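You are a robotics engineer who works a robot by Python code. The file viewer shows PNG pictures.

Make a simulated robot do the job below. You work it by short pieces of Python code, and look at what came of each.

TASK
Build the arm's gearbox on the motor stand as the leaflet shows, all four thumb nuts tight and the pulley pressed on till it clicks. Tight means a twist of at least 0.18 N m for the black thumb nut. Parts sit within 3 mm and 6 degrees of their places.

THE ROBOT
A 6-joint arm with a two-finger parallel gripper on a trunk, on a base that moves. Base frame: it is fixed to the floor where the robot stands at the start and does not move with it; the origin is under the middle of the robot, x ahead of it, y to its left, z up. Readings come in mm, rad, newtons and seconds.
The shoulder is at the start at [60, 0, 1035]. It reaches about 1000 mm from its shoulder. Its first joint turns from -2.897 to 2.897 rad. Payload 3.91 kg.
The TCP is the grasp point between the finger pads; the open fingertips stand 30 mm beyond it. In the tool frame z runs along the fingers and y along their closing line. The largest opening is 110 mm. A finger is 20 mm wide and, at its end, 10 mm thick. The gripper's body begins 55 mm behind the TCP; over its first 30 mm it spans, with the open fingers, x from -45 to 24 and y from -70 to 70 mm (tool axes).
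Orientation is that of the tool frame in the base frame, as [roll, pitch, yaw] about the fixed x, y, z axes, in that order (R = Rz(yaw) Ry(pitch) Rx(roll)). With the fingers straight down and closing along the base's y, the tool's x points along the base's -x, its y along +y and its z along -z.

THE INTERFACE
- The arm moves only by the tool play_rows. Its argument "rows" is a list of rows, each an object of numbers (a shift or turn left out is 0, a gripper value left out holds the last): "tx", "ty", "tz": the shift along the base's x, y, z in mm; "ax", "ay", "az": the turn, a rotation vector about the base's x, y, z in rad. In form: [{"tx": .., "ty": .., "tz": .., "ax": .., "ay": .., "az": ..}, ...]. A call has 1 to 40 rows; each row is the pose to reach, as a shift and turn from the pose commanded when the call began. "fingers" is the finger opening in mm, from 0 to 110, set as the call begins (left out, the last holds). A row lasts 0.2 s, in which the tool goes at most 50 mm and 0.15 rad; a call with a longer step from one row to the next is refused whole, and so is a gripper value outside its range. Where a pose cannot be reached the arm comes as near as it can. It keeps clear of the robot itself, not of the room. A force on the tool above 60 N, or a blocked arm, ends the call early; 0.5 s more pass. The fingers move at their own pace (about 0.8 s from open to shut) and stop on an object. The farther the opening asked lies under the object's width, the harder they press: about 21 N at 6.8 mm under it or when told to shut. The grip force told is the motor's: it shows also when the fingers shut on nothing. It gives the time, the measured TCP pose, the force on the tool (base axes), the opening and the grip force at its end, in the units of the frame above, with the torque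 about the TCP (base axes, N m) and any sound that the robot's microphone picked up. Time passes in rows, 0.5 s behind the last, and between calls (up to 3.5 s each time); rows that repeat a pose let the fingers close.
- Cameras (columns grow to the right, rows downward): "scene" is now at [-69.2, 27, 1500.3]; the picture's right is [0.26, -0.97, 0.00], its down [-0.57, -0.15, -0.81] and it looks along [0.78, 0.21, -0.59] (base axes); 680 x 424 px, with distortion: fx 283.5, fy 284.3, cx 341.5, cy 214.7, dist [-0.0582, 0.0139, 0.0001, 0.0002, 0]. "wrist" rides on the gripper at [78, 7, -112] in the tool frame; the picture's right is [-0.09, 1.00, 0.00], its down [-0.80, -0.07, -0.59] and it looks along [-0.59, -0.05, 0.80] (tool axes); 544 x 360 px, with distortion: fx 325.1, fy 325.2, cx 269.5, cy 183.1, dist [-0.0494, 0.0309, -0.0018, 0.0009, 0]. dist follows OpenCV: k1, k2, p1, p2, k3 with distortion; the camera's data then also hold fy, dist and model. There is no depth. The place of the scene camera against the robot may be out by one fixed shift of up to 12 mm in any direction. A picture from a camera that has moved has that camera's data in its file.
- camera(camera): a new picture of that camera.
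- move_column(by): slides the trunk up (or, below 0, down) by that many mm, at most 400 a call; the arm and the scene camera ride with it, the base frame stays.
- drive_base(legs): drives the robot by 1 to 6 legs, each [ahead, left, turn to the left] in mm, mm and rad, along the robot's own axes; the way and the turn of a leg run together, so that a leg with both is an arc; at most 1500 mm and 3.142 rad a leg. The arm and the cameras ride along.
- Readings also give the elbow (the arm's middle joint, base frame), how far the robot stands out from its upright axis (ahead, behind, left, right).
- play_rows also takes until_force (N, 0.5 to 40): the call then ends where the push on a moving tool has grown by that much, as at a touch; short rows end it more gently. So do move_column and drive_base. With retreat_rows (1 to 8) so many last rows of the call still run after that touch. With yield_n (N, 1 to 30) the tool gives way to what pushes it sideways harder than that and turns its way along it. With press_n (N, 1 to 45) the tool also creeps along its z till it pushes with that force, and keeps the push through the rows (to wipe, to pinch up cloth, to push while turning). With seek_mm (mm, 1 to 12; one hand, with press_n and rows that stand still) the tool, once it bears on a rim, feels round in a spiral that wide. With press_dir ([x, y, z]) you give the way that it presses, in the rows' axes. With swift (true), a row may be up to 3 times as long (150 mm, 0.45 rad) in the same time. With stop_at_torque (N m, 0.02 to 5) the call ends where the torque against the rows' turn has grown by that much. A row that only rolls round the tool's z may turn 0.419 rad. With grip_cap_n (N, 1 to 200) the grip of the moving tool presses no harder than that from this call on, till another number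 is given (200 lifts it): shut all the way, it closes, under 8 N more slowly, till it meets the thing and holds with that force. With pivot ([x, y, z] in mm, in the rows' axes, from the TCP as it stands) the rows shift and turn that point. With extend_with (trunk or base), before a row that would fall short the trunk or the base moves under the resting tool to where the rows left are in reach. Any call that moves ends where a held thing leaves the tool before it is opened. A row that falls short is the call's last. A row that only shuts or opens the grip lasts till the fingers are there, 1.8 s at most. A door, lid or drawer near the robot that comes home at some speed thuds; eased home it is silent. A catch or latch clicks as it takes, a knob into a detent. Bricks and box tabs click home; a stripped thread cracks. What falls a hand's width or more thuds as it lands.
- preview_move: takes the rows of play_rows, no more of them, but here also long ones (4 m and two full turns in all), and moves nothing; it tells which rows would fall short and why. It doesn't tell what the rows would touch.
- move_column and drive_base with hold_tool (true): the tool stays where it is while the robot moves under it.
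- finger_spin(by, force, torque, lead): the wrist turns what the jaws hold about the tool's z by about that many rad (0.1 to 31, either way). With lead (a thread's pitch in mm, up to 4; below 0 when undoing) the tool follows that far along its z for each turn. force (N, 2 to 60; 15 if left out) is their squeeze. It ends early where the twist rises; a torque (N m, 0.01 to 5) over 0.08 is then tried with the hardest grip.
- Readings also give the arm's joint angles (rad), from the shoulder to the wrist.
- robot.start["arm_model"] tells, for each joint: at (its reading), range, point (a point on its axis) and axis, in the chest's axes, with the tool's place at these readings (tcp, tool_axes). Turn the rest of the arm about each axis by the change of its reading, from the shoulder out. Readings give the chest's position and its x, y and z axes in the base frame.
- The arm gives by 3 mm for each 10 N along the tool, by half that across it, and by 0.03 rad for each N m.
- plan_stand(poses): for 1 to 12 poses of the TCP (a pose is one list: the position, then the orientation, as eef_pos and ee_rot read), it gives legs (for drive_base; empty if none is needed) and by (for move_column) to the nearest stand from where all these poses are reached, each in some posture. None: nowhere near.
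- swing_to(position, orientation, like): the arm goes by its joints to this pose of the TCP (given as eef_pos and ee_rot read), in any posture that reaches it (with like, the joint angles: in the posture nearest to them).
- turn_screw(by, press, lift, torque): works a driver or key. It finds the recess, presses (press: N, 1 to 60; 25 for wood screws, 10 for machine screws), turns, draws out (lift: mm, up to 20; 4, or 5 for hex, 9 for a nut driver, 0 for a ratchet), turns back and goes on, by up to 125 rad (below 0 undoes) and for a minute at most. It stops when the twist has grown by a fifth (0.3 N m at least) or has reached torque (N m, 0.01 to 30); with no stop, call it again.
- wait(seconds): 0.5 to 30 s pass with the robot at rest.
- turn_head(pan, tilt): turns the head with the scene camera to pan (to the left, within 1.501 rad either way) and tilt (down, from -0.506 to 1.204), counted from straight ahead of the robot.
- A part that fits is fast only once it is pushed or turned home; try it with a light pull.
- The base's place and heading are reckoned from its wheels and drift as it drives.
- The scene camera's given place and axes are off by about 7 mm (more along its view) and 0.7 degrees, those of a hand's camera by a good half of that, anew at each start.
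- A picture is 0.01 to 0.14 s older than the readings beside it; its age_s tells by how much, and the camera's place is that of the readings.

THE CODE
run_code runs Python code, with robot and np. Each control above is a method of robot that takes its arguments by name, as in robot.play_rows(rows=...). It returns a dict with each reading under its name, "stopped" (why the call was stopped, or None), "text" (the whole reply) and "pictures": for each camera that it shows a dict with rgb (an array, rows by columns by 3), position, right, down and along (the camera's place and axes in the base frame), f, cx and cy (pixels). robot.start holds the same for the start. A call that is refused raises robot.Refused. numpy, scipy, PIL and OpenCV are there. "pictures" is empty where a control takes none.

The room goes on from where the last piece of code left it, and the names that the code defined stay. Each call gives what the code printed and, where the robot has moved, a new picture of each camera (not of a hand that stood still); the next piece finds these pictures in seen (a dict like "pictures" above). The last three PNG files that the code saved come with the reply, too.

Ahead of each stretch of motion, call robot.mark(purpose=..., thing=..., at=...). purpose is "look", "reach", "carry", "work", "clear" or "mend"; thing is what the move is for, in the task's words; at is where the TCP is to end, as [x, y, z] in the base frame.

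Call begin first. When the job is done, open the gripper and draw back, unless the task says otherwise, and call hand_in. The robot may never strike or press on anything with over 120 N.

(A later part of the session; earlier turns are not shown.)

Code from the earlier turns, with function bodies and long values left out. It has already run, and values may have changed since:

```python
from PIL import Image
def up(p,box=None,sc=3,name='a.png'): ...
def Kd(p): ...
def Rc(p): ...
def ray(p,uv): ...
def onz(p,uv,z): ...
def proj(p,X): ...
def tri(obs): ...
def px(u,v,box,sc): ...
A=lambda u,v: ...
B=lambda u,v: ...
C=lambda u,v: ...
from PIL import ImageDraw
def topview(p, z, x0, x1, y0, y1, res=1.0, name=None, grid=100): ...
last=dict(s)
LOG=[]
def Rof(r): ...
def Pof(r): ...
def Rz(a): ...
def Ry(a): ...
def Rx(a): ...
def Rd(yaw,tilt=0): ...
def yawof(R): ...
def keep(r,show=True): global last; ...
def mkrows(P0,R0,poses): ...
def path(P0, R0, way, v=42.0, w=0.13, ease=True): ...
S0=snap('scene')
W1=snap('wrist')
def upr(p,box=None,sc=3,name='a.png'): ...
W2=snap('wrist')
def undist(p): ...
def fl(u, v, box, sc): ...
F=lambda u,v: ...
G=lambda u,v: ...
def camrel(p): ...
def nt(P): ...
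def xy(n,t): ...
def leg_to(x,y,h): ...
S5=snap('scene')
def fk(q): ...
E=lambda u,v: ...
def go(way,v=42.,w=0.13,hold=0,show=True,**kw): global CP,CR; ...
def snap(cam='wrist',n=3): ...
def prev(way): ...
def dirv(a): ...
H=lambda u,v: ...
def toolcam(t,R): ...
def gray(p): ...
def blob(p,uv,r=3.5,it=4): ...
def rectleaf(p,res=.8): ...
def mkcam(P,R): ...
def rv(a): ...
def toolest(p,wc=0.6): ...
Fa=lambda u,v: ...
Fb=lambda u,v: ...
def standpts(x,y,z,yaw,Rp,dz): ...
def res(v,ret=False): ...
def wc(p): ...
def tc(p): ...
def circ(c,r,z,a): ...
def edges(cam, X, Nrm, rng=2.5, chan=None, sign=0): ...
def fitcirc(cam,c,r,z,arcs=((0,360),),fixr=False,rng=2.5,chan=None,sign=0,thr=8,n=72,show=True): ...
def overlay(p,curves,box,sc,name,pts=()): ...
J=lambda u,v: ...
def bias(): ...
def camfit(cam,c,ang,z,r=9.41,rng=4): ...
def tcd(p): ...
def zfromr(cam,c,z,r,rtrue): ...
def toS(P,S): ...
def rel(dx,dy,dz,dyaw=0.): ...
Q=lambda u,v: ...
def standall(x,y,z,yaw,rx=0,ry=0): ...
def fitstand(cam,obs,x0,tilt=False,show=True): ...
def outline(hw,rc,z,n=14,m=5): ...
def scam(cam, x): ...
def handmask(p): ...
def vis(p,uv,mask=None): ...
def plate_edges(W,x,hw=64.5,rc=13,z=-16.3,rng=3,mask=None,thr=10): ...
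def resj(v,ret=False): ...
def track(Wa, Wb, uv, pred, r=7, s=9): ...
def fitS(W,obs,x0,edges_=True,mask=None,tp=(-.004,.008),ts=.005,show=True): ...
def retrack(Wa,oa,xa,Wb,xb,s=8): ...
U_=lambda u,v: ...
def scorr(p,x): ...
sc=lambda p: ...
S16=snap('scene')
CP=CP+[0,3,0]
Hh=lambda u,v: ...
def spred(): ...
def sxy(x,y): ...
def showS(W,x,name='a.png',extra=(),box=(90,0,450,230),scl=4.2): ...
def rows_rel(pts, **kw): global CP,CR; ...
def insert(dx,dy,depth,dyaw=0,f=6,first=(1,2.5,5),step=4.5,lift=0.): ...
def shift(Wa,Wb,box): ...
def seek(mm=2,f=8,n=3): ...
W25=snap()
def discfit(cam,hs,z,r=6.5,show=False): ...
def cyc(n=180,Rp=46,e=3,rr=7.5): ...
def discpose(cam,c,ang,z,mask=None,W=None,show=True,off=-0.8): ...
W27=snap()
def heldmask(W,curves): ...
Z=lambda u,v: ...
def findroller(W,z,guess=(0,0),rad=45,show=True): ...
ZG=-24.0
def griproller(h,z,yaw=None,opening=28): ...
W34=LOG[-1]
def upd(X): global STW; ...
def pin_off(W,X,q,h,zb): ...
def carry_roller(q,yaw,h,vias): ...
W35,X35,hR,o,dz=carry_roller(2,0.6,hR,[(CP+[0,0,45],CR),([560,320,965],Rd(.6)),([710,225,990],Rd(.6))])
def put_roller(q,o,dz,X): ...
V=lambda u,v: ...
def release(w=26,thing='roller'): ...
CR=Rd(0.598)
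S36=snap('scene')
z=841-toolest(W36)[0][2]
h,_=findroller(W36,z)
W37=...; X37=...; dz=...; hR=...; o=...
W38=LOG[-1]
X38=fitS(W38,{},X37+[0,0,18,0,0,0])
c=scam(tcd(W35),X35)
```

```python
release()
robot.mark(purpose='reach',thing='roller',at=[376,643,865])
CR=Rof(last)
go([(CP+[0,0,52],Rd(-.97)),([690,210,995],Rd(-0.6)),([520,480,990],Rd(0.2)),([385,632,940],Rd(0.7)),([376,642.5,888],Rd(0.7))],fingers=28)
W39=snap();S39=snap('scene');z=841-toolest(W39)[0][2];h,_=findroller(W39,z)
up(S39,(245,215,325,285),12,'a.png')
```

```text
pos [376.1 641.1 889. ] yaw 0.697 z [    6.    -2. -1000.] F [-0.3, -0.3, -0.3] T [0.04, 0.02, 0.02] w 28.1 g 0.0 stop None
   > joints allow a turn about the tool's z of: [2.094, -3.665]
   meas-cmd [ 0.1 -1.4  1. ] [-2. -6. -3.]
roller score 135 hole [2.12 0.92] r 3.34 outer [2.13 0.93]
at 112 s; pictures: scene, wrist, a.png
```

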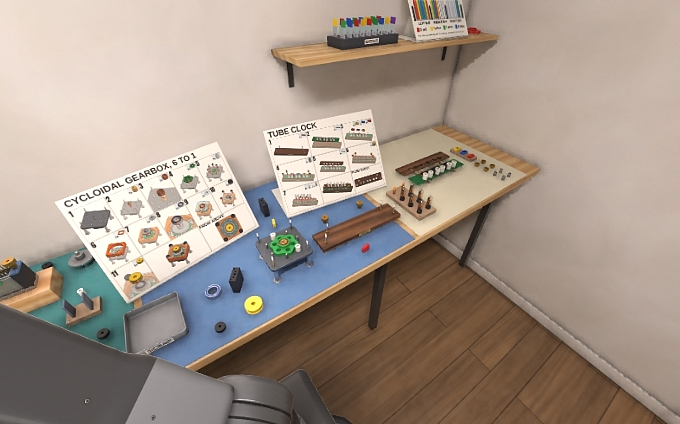

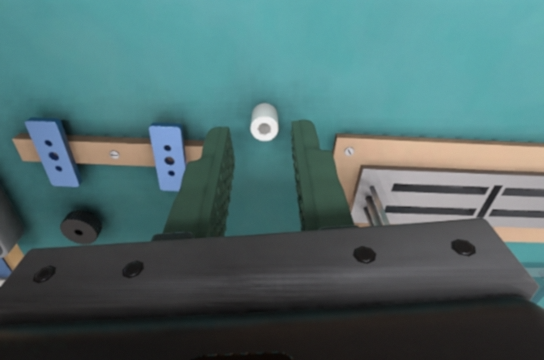

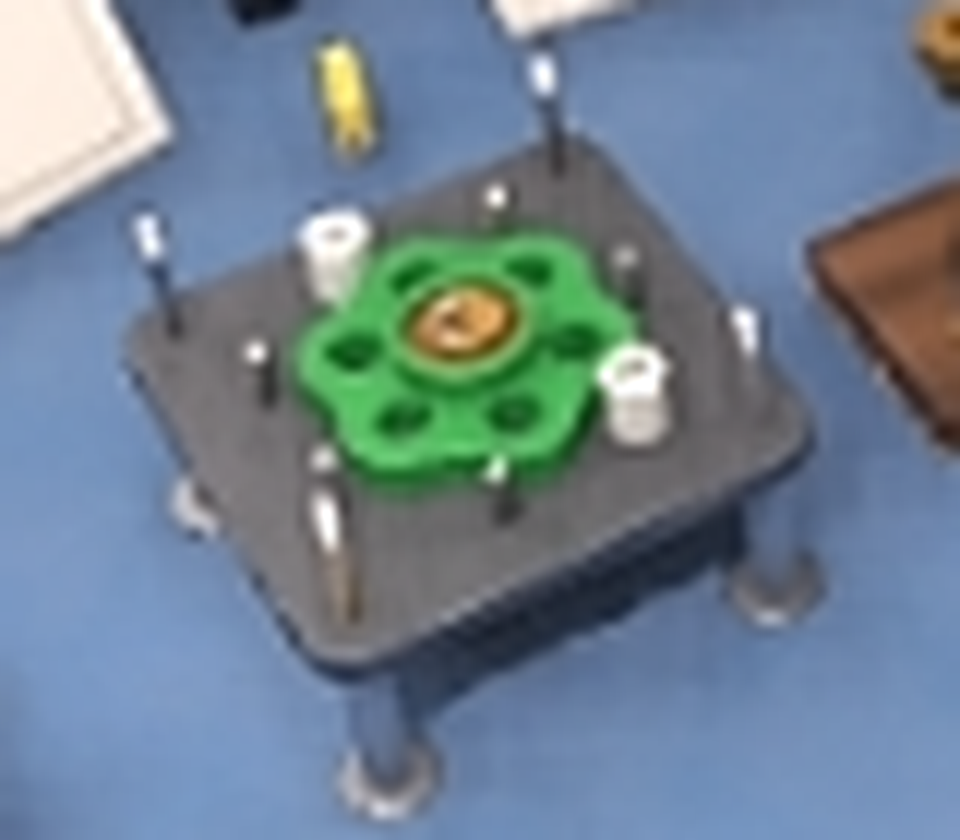

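```python
def put_roller(q,o,dz,X):
    robot.mark(purpose='work',thing='roller',at=(CP+[0,0,dz-16]).tolist())
    z0=CP[2];depth=-dz+15.3
    r=insert(o[0],o[1],depth+.8,lift=0,first=(-dz*.6,-dz+1,-dz+3),f=8)
    went=z0-CP[2]
    if r['stopped'] and went<-dz+2:
        seek(2);went=z0-CP[2]
    W=snap();X=fitS(W,{},X+[-o[0],-o[1],went-.5,0,0,0]);h,_=findroller(W,ZG,rad=5)
    o2,dz2=pin_off(W,X,q,h,-41.5);print('pin-bore',o2,'engaged %.1f of 16'%dz2)
    upr(W,(205,95,325,215),7,'b.png');return dz2
CR=rv(np.array([0,-3,0])/1000)@CR
hR=griproller(h,z,None)
if hR is not None:
    W40,X40,hR,o,dz=carry_roller(1,0.15,hR,[(CP+[0,0,50],Rd(.7)),([420,600,975],Rd(.65)),([740,225,995],Rd(.2))])
```

```text
pos [377.1 644.2 866.4] yaw 0.697 z [    6.    -2. -1000.] F [-0.9, -0.2, -0.2] T [-0.01, 0.03, -0.03] w 28.1 g 0.1 stop None
   > joints allow a turn about the tool's z of: [2.094, -3.665]
   meas-cmd [ 0.07 -0.37  2.15] [-2. -3. -3.]
roller score 146 hole [-0.19 -0.81] r 3.35 outer [-0.3  -0.77]
pos [377.1 644.1 866.7] yaw 0.698 z [    7.     5. -1000.] F [0.0, 0.3, 1.7] T [-0.03, 0.03, 0.02] w 14.0 g 21.2 stop None
   > mean force: [0.15, 0.08, 0.1]
   > joints allow a turn about the tool's z of: [2.094, -3.665]
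   meas-cmd [ 0.07 -0.47  2.45] [ 5. -4. -2.]
roller score 79 hole [-0.03  0.47] r 3.49 outer [-0.24  0.35]
pos [798.2 155.2 945.2] yaw 0.149 z [    4.     2. -1000.] F [-0.5, -0.3, 0.3] T [-0.02, -0.02, -0.02] w 14.0 g 21.4 stop None
   > joints allow a turn about the tool's z of: [2.967, -2.967]
   meas-cmd [ 1.05 -0.94  3.29] [ 2. -4. -1.]
roller score 57 hole [-0.2   0.36] r 3.32 outer [-0.34  0.32]
stand [-44.75  13.58 -45.97] mrad [-1162.1    -5.6     4.8] pts [] edges (27, np.float64(0.09))
stand now [750.87 162.88 895.94] -1.0121
offset [-0.15  1.2 ] gap 5.118518112781992
at 119 s; pictures: scene, wrist, a.png
```

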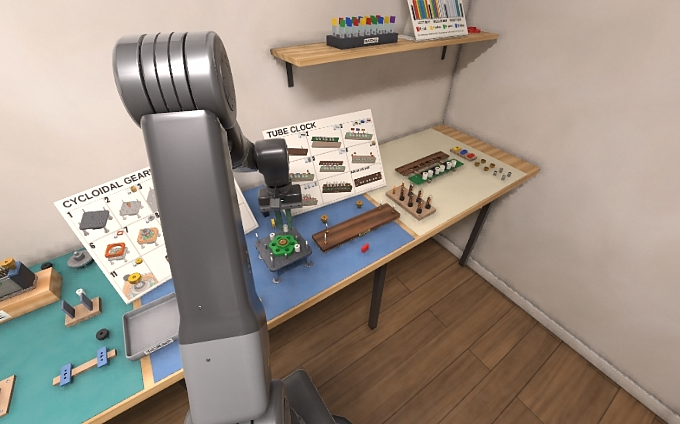

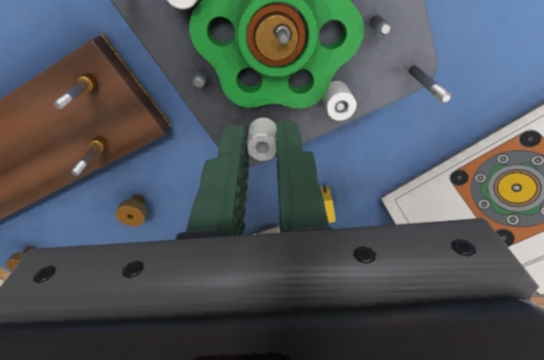

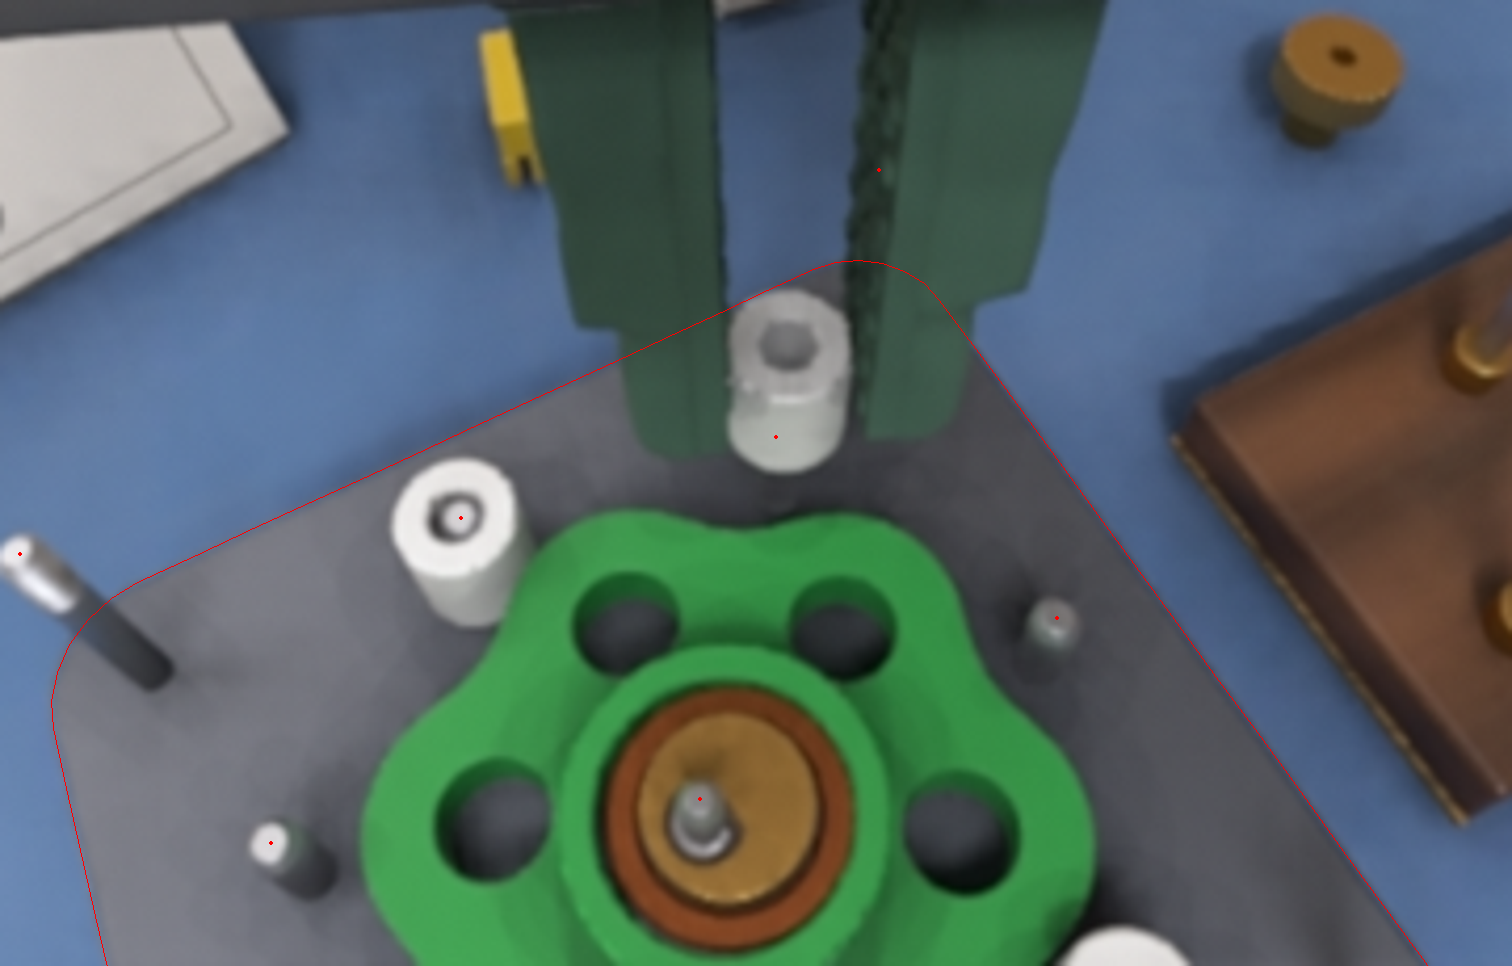

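```python
def griproller(h,z,yaw=None,opening=28):
    global ZG
    P,_=rel(h[0],h[1],z+24);R=CR if yaw is None else Rz(yaw-yawof(CR))@CR
    robot.mark(purpose='reach',thing='roller',at=P.tolist())
    go([(np.r_[P[:2],P[2]+min(12,CP[2]-P[2]-3)],R),(P,R)],v=14,fingers=opening)
    W=snap();h,sco=findroller(W,-24,rad=25)
    if sco<60 or abs(h[0])>3.5 or abs(h[1])>3: print('NOT centred');return None
    go([(CP,CR)],fingers=0)
    W2=snap();ZG=840.7-(toolest(W)[0][2]+toolest(W2)[0][2])/2;print('top in hand %.1f'%ZG)
    h,sco=findroller(W2,ZG,rad=6);return h
print([(W['id'],round(toolest(W)[0][2],1),W['P'][2],W['width']) for W in LOG if W['f']>300 and 860<W['P'][2]<870])
ZG=-25.3;hR,_=findroller(W40,ZG,rad=5);o,dz=pin_off(W40,X40,1,hR,ZG-17);print(o,dz)
e=put_roller(1,o,dz,X40)
```

```text
[(16, np.float64(866.1), np.float64(866.0), 39.8), (17, np.float64(866.1), np.float64(866.0), 39.8), (38, np.float64(866.0), np.float64(866.2), 51.6), (39, np.float64(862.0), np.float64(862.6), 34.6), (47, np.float64(862.6), np.float64(862.6), 27.6), (48, np.float64(864.3), np.float64(863.8), 13.6), (53, np.float64(864.8), np.float64(865.3), 28.1), (54, np.float64(864.5), np.float64(865.0), 13.4), (59, np.float64(865.8), np.float64(866.4), 28.1), (60, np.float64(866.3), np.float64(866.7), 14.0)]
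roller score 57 hole [0.55 0.26] r 3.36 outer [0.49 0.2 ]
[-0.9   1.29] -3.8185181127819945
pos [795.3 156.8 926. ] yaw 0.149 z [    4.     2. -1000.] F [1.4, -0.9, 1.6] T [0.03, 0.0, -0.01] w 14.0 g 20.6 stop stopped in row 8: the force on the tool changed by as much as was asked; the commanded pose now lies on the row's line, as far along as the tool got
   > joints allow a turn about the tool's z of: [2.967, -2.967]
   > stopped in row 8: the force on the tool changed by as much as was asked; the commanded pose now lies on the row's line, as far along as the tool got
down 15.9 of 19.9
stand [-43.33  12.26 -27.87] mrad [-1163.1    -6.1     5.2] pts [] edges (28, np.float64(0.07))
roller score 73 hole [0.55 0.36] r 3.37 outer [0.6  0.27]
pin-bore [ 0.51 -0.17] engaged 13.5 of 16
at 121 s; pictures: scene, wrist, b.png
```

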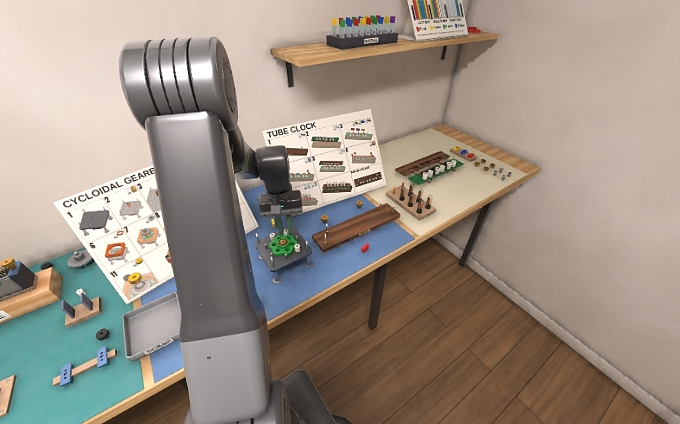

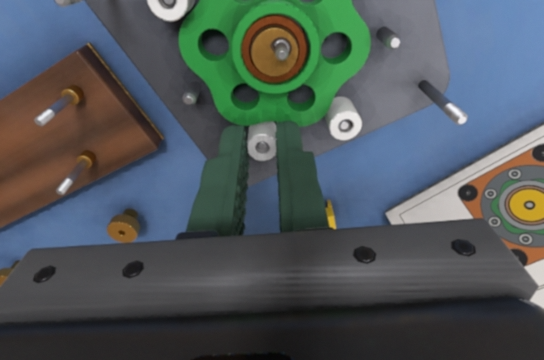

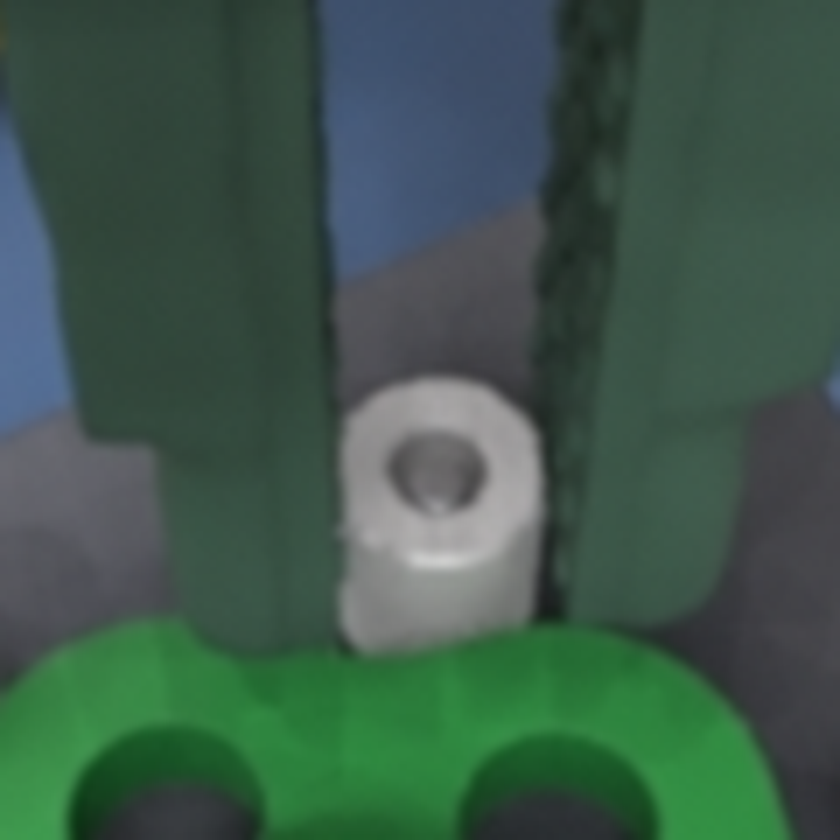

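```python
s0,s5,s16=sc(S0),sc(S5),sc(S16)
Y=lambda u,v:px(u,v,(300,160),6)
pts={'leaf TL':[(s0,A(133,217)),(s16,Y(280,72))],'leaf TR':[(s0,A(778,97)),(s16,Y(1093,94))],'leaf BL':[(s0,A(285,708)),(s16,Y(265,638))],'leaf BR':[(s0,A(882,528)),(s16,Y(1055,665))],
 'knobR':[(s0,B(923,160)),(s5,E(1226,188))],'knobL':[(s0,B(561,210)),(s5,E(769,122))],'blockFRtop':[(s0,B(1018,268)),(s5,E(1282,412))],'blockFLtop':[(s0,B(541,362)),(s5,E(697,318))],'blockBRtop':[(s0,B(1012,224)),(s5,E(1338,310))],
 'blade1':[(s0,A(57,628)),(s5,E(1305,515))],'blade2':[(s0,A(130,620)),(s5,E(1392,535))],'hubtip':[(s0,A(112,468)),(s5,E(1459,297))]}
for n,o in pts.items():
    X,r=tri(o);print(n,X,nt(X),r)
for n,uv,z in[('blockFRbot',E(1283,488),823),('blockFLbot',E(712,392),823),('back edge',E(1400,272),823),('back edge2',E(600,145),823),('front edge',E(150,935),823)]:
    X=onz(s5,uv,z);print(n,nt(X))
w1=wc(W1)
print('leaf TR (wrist)',tri([(wc(W2),fl(1005,40,(0,0,544,250),3)),(s16,Y(1093,94))]))
print('front edge',nt(onz(wc(W34),np.array([(100,55),(270,42),(450,27)]),823)),nt(onz(wc(W34),np.array([(100,36),(270,22),(450,8)]),823)))
upr(W34,(0,0,544,100),3,'a.png')
```

```text
leaf TL [ 694.45  652.48 1102.4 ] [932.69 195.14] [array([-0.1, -0.1]), array([0.1, 0.1])]
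leaf TR [1022.34  374.84 1080.06] [1067.92 -212.67] [array([-0.5, -0. ]), array([0.7, 0.2])]
leaf BL [593.73 553.56 847.28] [795.18 163.18] [array([-0.7, -0.2]), array([0.6, 0.5])]
leaf BR [912.82 268.86 814.82] [ 919.22 -246.07] [array([-0.1,  0. ]), array([0.1, 0. ])]
knobR [641.77 815.52 968.76] [972.66 361.75] [array([-0.6, -0.4]), array([0.4, 0.5])]
knobL [ 507.49 1006.47  977.93] [957.53 594.7 ] [array([-0.5, -0.3]), array([0.3, 0.4])]
blockFRtop [580.4  697.63 935.68] [858.86 293.1 ] [array([-0.6, -0.3]), array([0.5, 0.5])]
blockFLtop [ 453.1  1020.37  881.73] [918.35 634.9 ] [array([-0.2, -0.1]), array([0.1, 0.1])]
blockBRtop [698.45 810.27 876.31] [1018.3   327.74] [array([-0.2, -0.1]), array([0.2, 0.2])]
blade1 [573.95 679.69 894.96] [844.01 281.14] [array([-0.1, -0. ]), array([0.1, 0.1])]
blade2 [594.36 645.14 892.96] [843.43 241.02] [array([-0.2, -0.1]), array([0.2, 0.2])]
hubtip [724.93 746.24 903.05] [1007.55  259.29] [array([-0.5, -0.3]), array([0.4, 0.4])]
blockFRbot [939.19 332.1 ]
blockFLbot [931.74 650.03]
back edge [1135.8   335.49]
back edge2 [1137.81  863.7 ]
front edge [556.76 668.78]
leaf TR (wrist) (array([1074.22,  396.37, 1052.72]), [array([-2.1,  1.3]), array([-0.9,  0.3])])
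front edge [[566.73 -30.04]
 [564.75  46.89]
 [561.36 125.21]] [[558.83 -27.31]
 [556.65  47.19]
 [553.93 123.08]]
at 121 s; pictures: a.png
```

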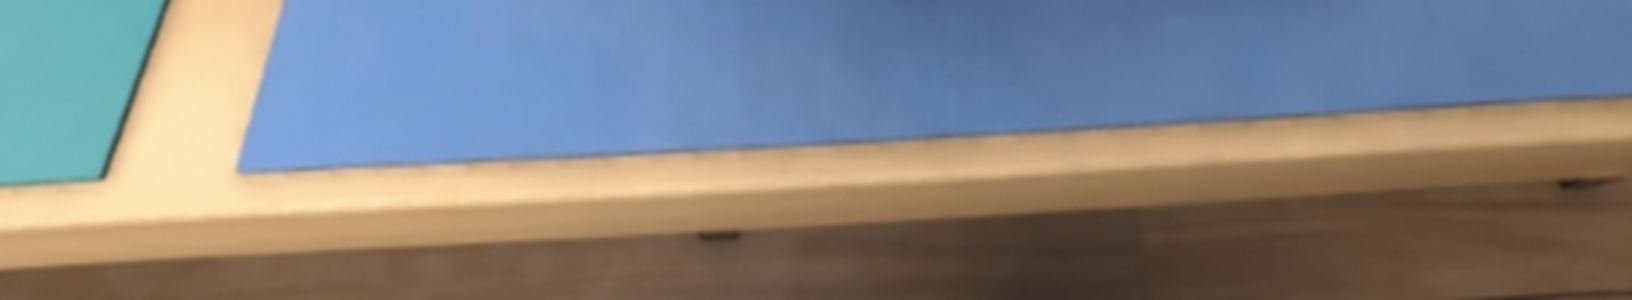

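```python
def W3(n,t,z): return np.r_[xy(n,t),z]
print(nt(onz(s16,Y(265,638),826)))
r3=onz(wc(W27),(19.5,191),841);r3b=onz(wc(W25),(90.5,151),841);print(r3,r3b,nt(r3))
r3=(r3+r3b)/2
way=[(CP+[0,0,55],Rd(.17)),(W3(735,-150,1000),Rd(.3)),(W3(770,200,1005),Rd(.8)),(W3(860,285,1000),Rd(1.0)),(np.r_[r3[:2]-2,965],Rd(1.0)),(np.r_[r3[:2],890],Rd(1.0))]
release()
robot.mark(purpose='reach',thing='roller',at=[r3[0],r3[1],865])
go(way[:5],fingers=28)
W41=snap();S41=snap('scene')
upr(W41,(0,0,544,250),3,'a.png')
```

```text
[816.71 170.93]
[638.19 715.19 841.  ] [642.93 714.74 841.  ] [917.34 277.98]
pos [638.2 713.4 965.4] yaw 0.999 z [    2.    -0. -1000.] F [0.4, -0.7, 0.0] T [0.0, 0.02, 0.0] w 27.8 g 0.0 stop None
   > joints allow a turn about the tool's z of: [2.793, -2.967]
   meas-cmd [-0.36  0.44  0.4 ] [-0. -2. -1.]
at 127 s; pictures: scene, wrist, a.png
```

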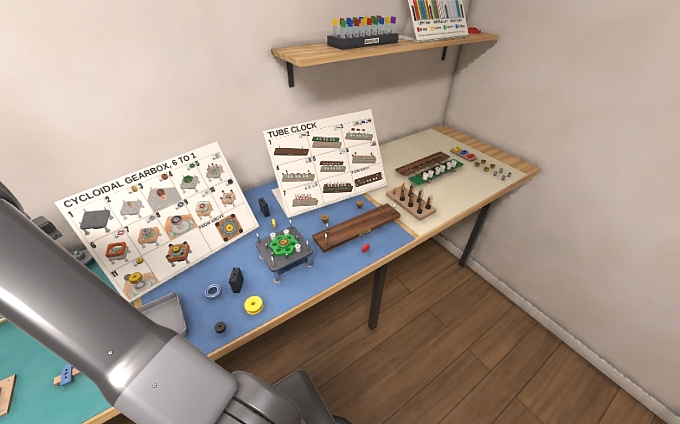

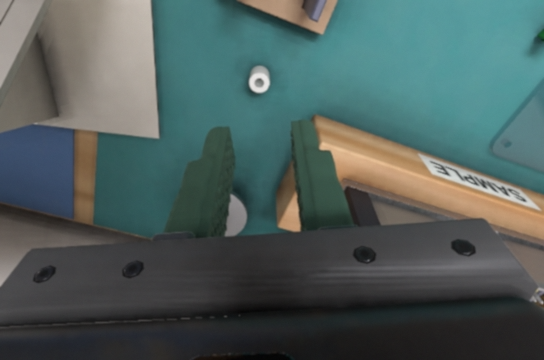

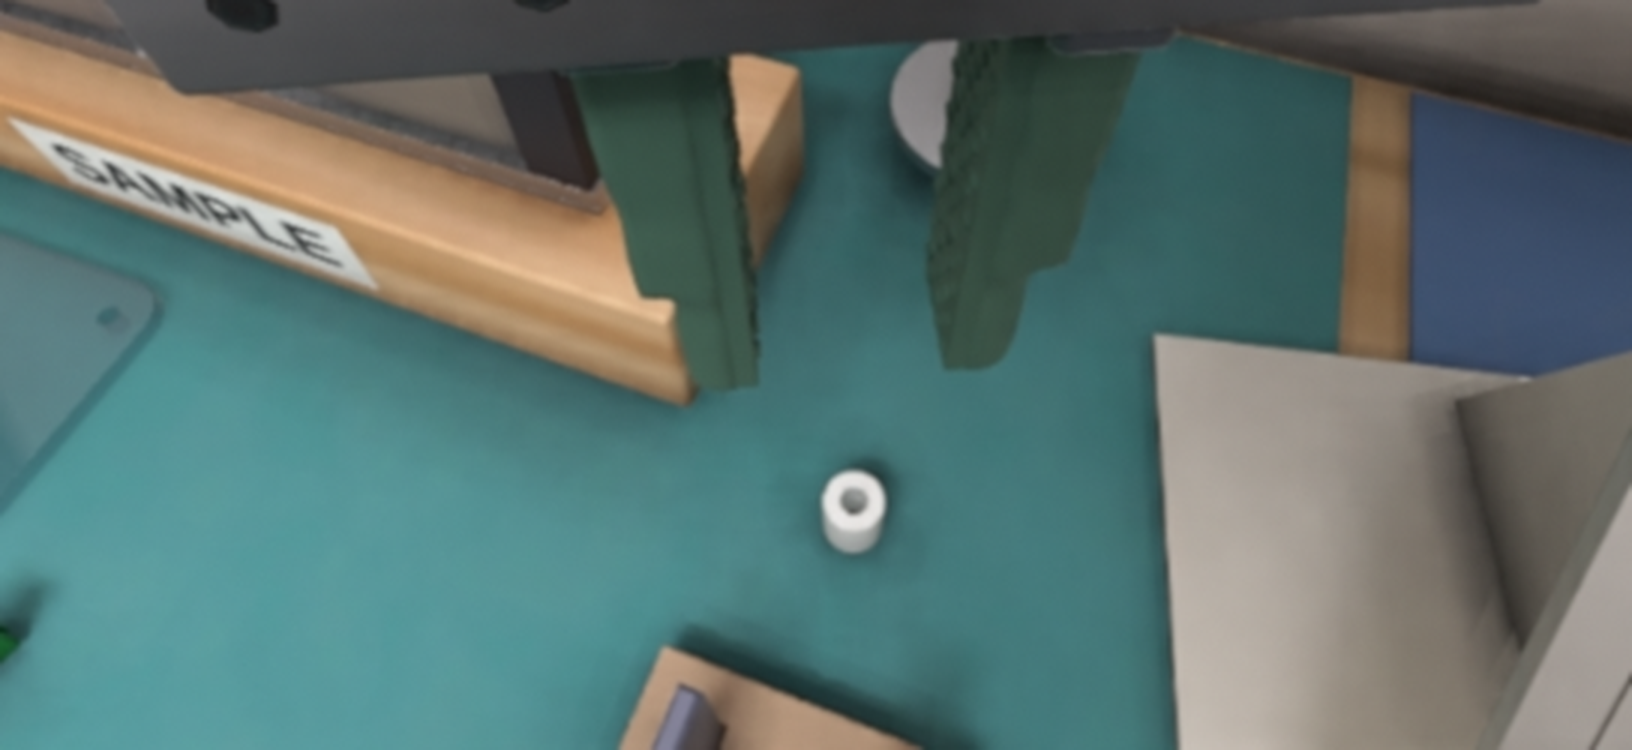

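```python
c41=wc(W41);Mm=lambda u,v:fl(u,v,(0,0,544,250),3)
for n,uv,z in[('tower base front',Mm(590,187),878),('block FR bot',Mm(690,405),823),('block BR top',Mm(797,68),873),('block BR bot',Mm(803,170),823),('flap corner',Mm(1155,335),824),('speck',Mm(1525,378),841),('back edge',Mm(1350,75),823),('hub left',Mm(890,100),845)]:
    print(n,nt(onz(c41,uv,z)))
upr(W41,(0,90,90,170),12,'a.png')
z=841-toolest(W41)[0][2];h,_=findroller(W41,z,rad=20)
P,_=rel(h[0],h[1],z+48)
go([(P,CR)],v=25)
W42=snap();z=841-toolest(W42)[0][2];h,_=findroller(W42,z)
```

```text
tower base front [960.38 360.4 ]
block FR bot [936.14 327.71]
block BR top [1021.99  328.51]
block BR bot [1024.45  328.62]
flap corner [1003.06  210.33]
speck [1013.9   117.98]
back edge [1134.29  160.93]
hub left [1044.41  306.43]
roller score 144 hole [ 3.13 -3.75] r 3.32 outer [ 3.21 -3.79]
pos [642.  712.9 888.6] yaw 0.999 z [    2.    -0. -1000.] F [-0.6, 0.2, 0.2] T [-0.01, -0.01, -0.01] w 27.8 g 0.1 stop None
   > joints allow a turn about the tool's z of: [2.793, -2.967]
   meas-cmd [-1.41 -0.66 -1.04] [-0. -2. -1.]
roller score 102 hole [1.35 0.78] r 3.31 outer [1.54 0.74]
at 129 s; pictures: scene, wrist, a.png
```

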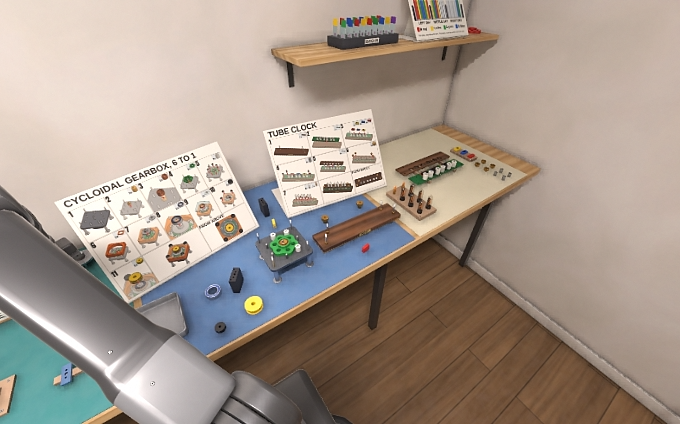

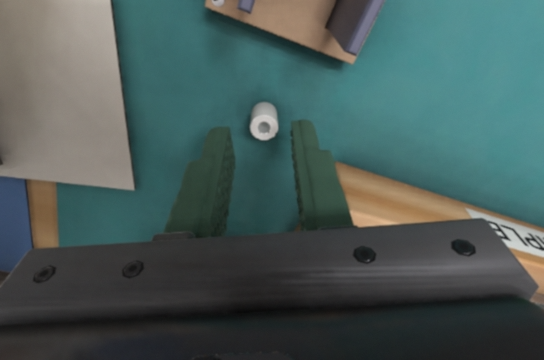

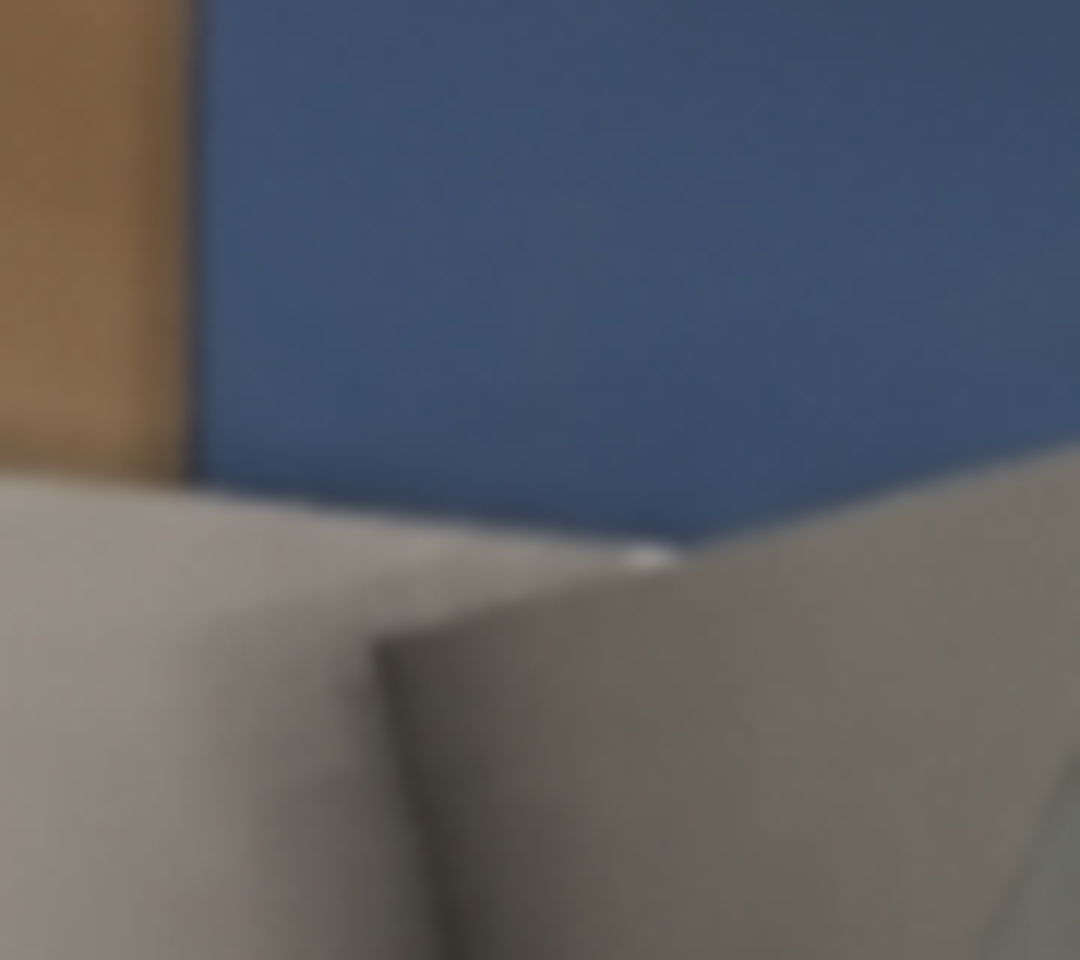

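```python
hR=griproller(h,z,None)
if hR is not None:
    W43,X43,hR,o,dz=carry_roller(0,0.3,hR,[(CP+[0,0,70],Rd(1.0)),(W3(870,284,995),Rd(1.0)),(W3(770,200,1005),Rd(.8)),(W3(730,-200,1000),Rd(.35))])
    o,dz=pin_off(W43,X43,0,hR,ZG-17.3);print(o,dz)
```

```text
pos [643.9 715.4 864.6] yaw 0.999 z [    2.    -0. -1000.] F [-0.6, 0.1, -0.7] T [0.01, 0.01, 0.05] w 27.8 g 0.0 stop None
   > joints allow a turn about the tool's z of: [2.793, -2.967]
   meas-cmd [ 0.41  0.28 -1.27] [-0. -2. -1.]
roller score 119 hole [-0.75  0.33] r 3.49 outer [-0.86  0.51]
pos [642.4 714.  865.8] yaw 0.999 z [    1.    -2. -1000.] F [0.4, -0.4, 1.0] T [0.0, -0.02, 0.02] w 13.0 g 21.3 stop None
   > mean force: [-0.14, 0.04, 0.46]
   > joints allow a turn about the tool's z of: [2.793, -2.967]
   meas-cmd [-1.09 -1.12 -0.07] [-2. -1. -1.]
top in hand -23.6
roller score 25 hole [0.21 0.46] r 3.79 outer [-0.12  0.37]
pos [776.  121.7 940.7] yaw 0.300 z [    0.     2. -1000.] F [-1.1, -0.2, 0.8] T [-0.02, 0.0, -0.03] w 13.0 g 21.0 stop None
   > joints allow a turn about the tool's z of: [3.142, -2.793]
   meas-cmd [ 0.63 -1.17 -0.47] [ 2. -0. -0.]
roller score 35 hole [-0.02  0.41] r 3.48 outer [-0.1   0.36]
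stand [-11.57  46.05 -44.58] mrad [-1312.9    -4.2     1.7] pts [] edges (32, np.float64(0.06))
stand now [750.71 163.44 896.6 ] -1.0129
offset [0.19 1.17] gap 3.411110133321941
[0.19 1.17] -3.462414002865188
at 135 s; pictures: scene, wrist, a.png
```

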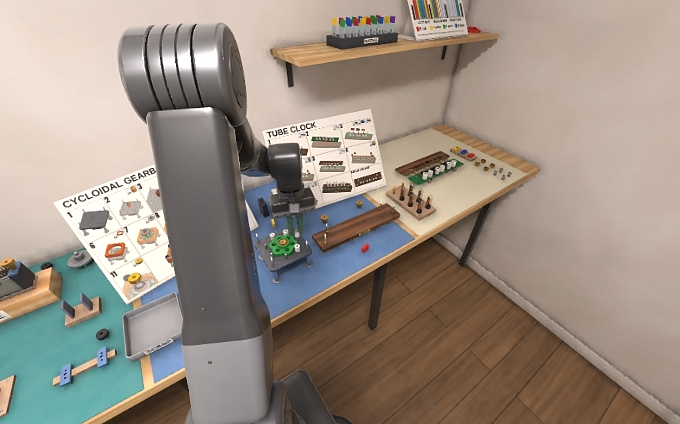

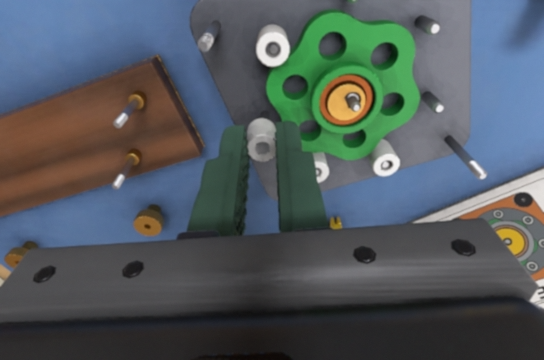

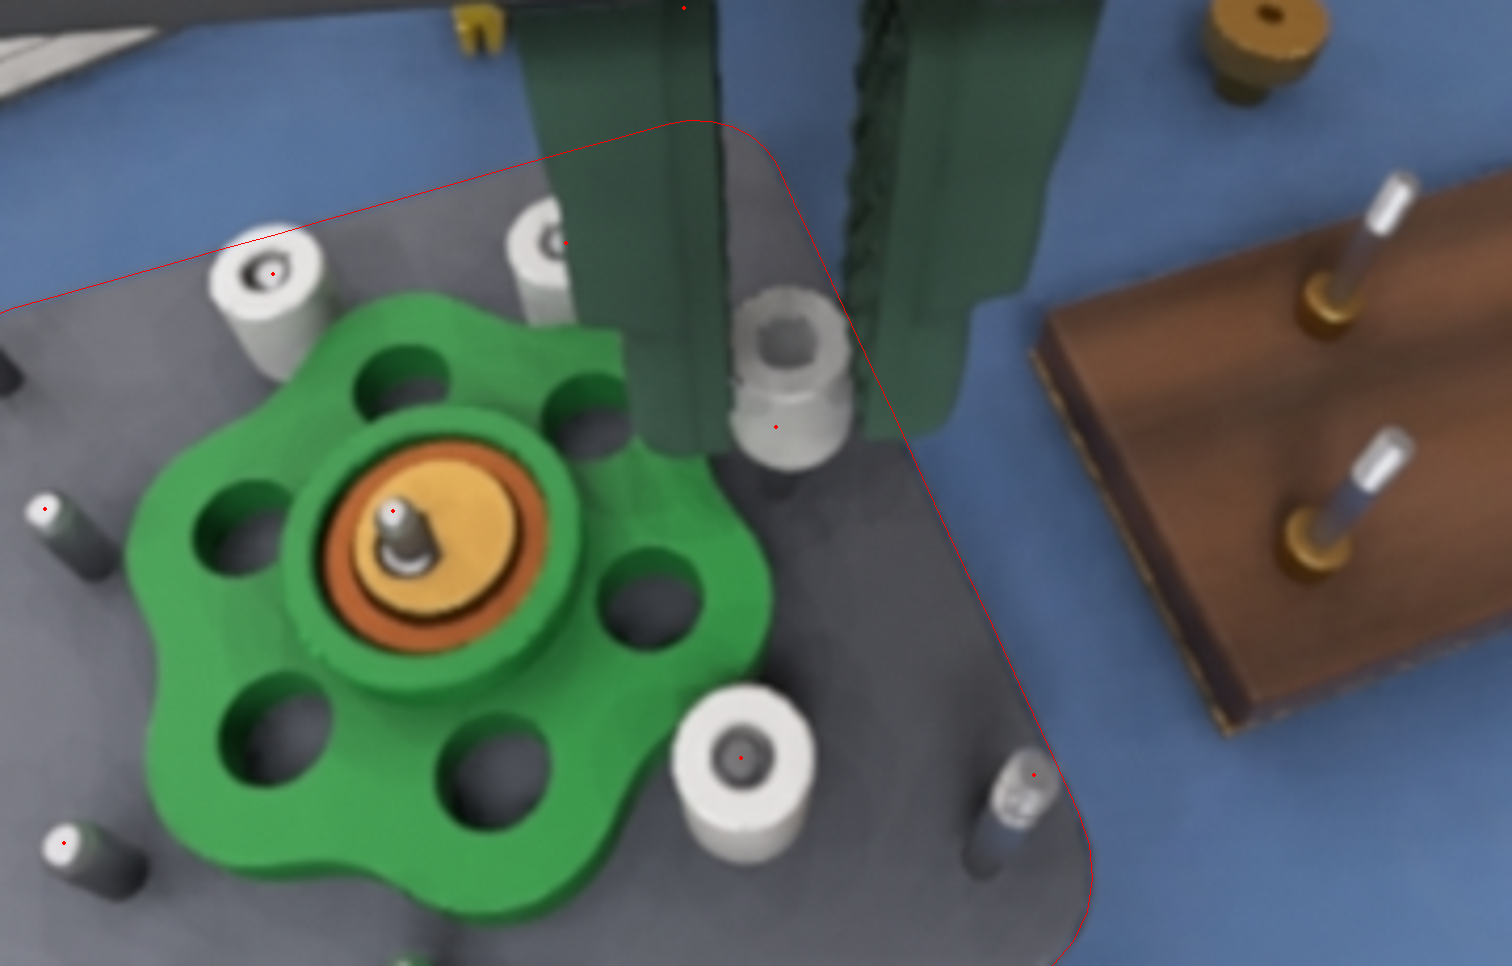

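```python
e=put_roller(0,o+[-.25,.15],dz,X43)
```

```text
pos [774.6 122.8 924.7] yaw 0.300 z [    0.     3. -1000.] F [-1.1, 0.6, -0.2] T [0.0, 0.03, -0.03] w 13.0 g 21.1 stop stopped in row 8: the force on the tool changed by as much as was asked; the commanded pose now lies on the row's line, as far along as the tool got
   > joints allow a turn about the tool's z of: [3.142, -2.793]
   > stopped in row 8: the force on the tool changed by as much as was asked; the commanded pose now lies on the row's line, as far along as the tool got
down 16.5 of 19.6
stand [-10.78  44.96 -27.37] mrad [-1312.     -6.8     1.5] pts [] edges (33, np.float64(0.08))
roller score 56 hole [-0.13  0.52] r 3.45 outer [-0.05  0.37]
pin-bore [ 1.12 -0.03] engaged 14.4 of 16
at 137 s; pictures: scene, wrist, b.png
```

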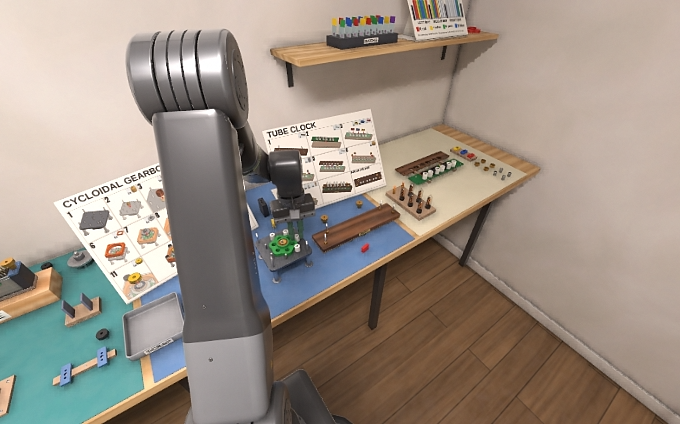

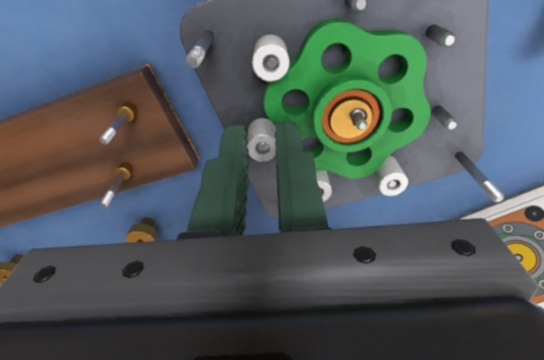

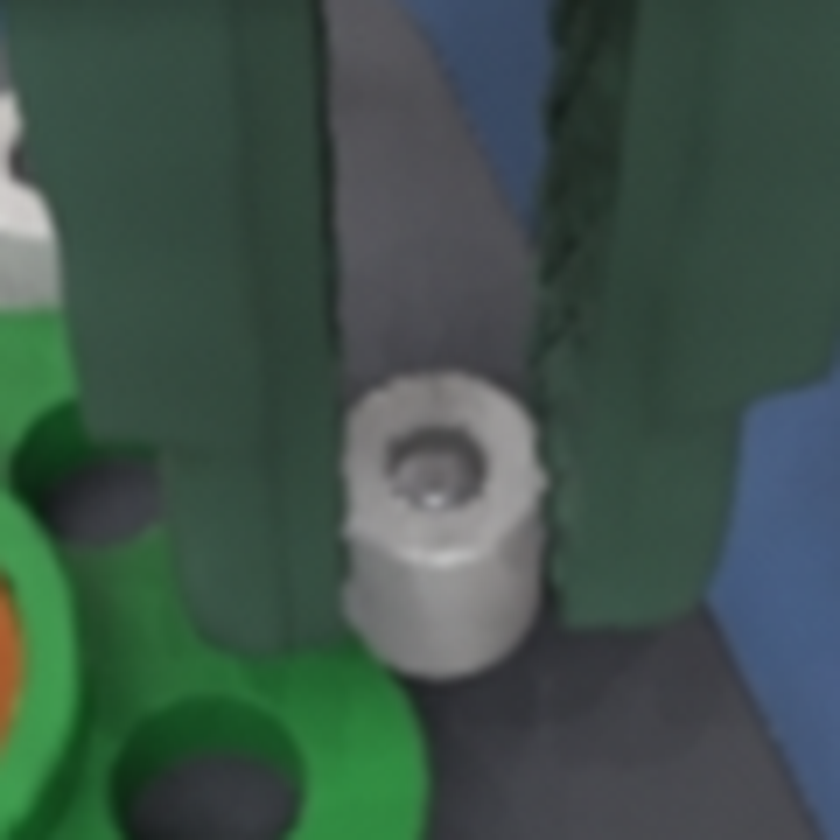

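```python
S44=snap('scene')
def ovs(p,curves,box,scl,name):
    im=Image.fromarray(p['rgb']).crop(box);im=im.resize((int(im.width*scl),int(im.height*scl)),Image.LANCZOS);d=ImageDraw.Draw(im)
    cols=[(255,0,0),(0,255,255),(255,0,255),(0,255,0),(255,255,0)]
    for i,c in enumerate(curves):
        for seg in c: d.line([((u-box[0]+.5)*scl,(w-box[1]+.5)*scl) for u,w in seg],fill=cols[i%5],width=1)
    im.save(name)
def boxsegs(cam,P,R,lo,hi):
    V_=np.array([[x,y,z] for x in(lo[0],hi[0]) for y in(lo[1],hi[1]) for z in(lo[2],hi[2])]);uv=proj(cam,V_@R.T+P)
    return [uv[[i,j]] for i in range(8) for j in range(i+1,8) if bin(i^j).count('1')==1]
def showhand(S,name,scl=10):
    c=sc(S);P,R=S['P'],S['R'];m=proj(c,P-110*R[:,2]);box=(int(m[0]-55),int(m[1]-55),int(m[0]+55),int(m[1]+55))
    ovs(S,[boxsegs(c,P,R,(-45,-70,-85),(24,70,-55)),boxsegs(c,P,R,(75,4,-115),(81,10,-109)),boxsegs(c,P,R,(-10,-17,0),(10,17,30))],box,scl,name)
showhand(S44,'a.png');showhand(S36,'b.png');showhand(S0,'c.png')
```

```text
at 137 s; pictures: a.png, b.png, c.png
```

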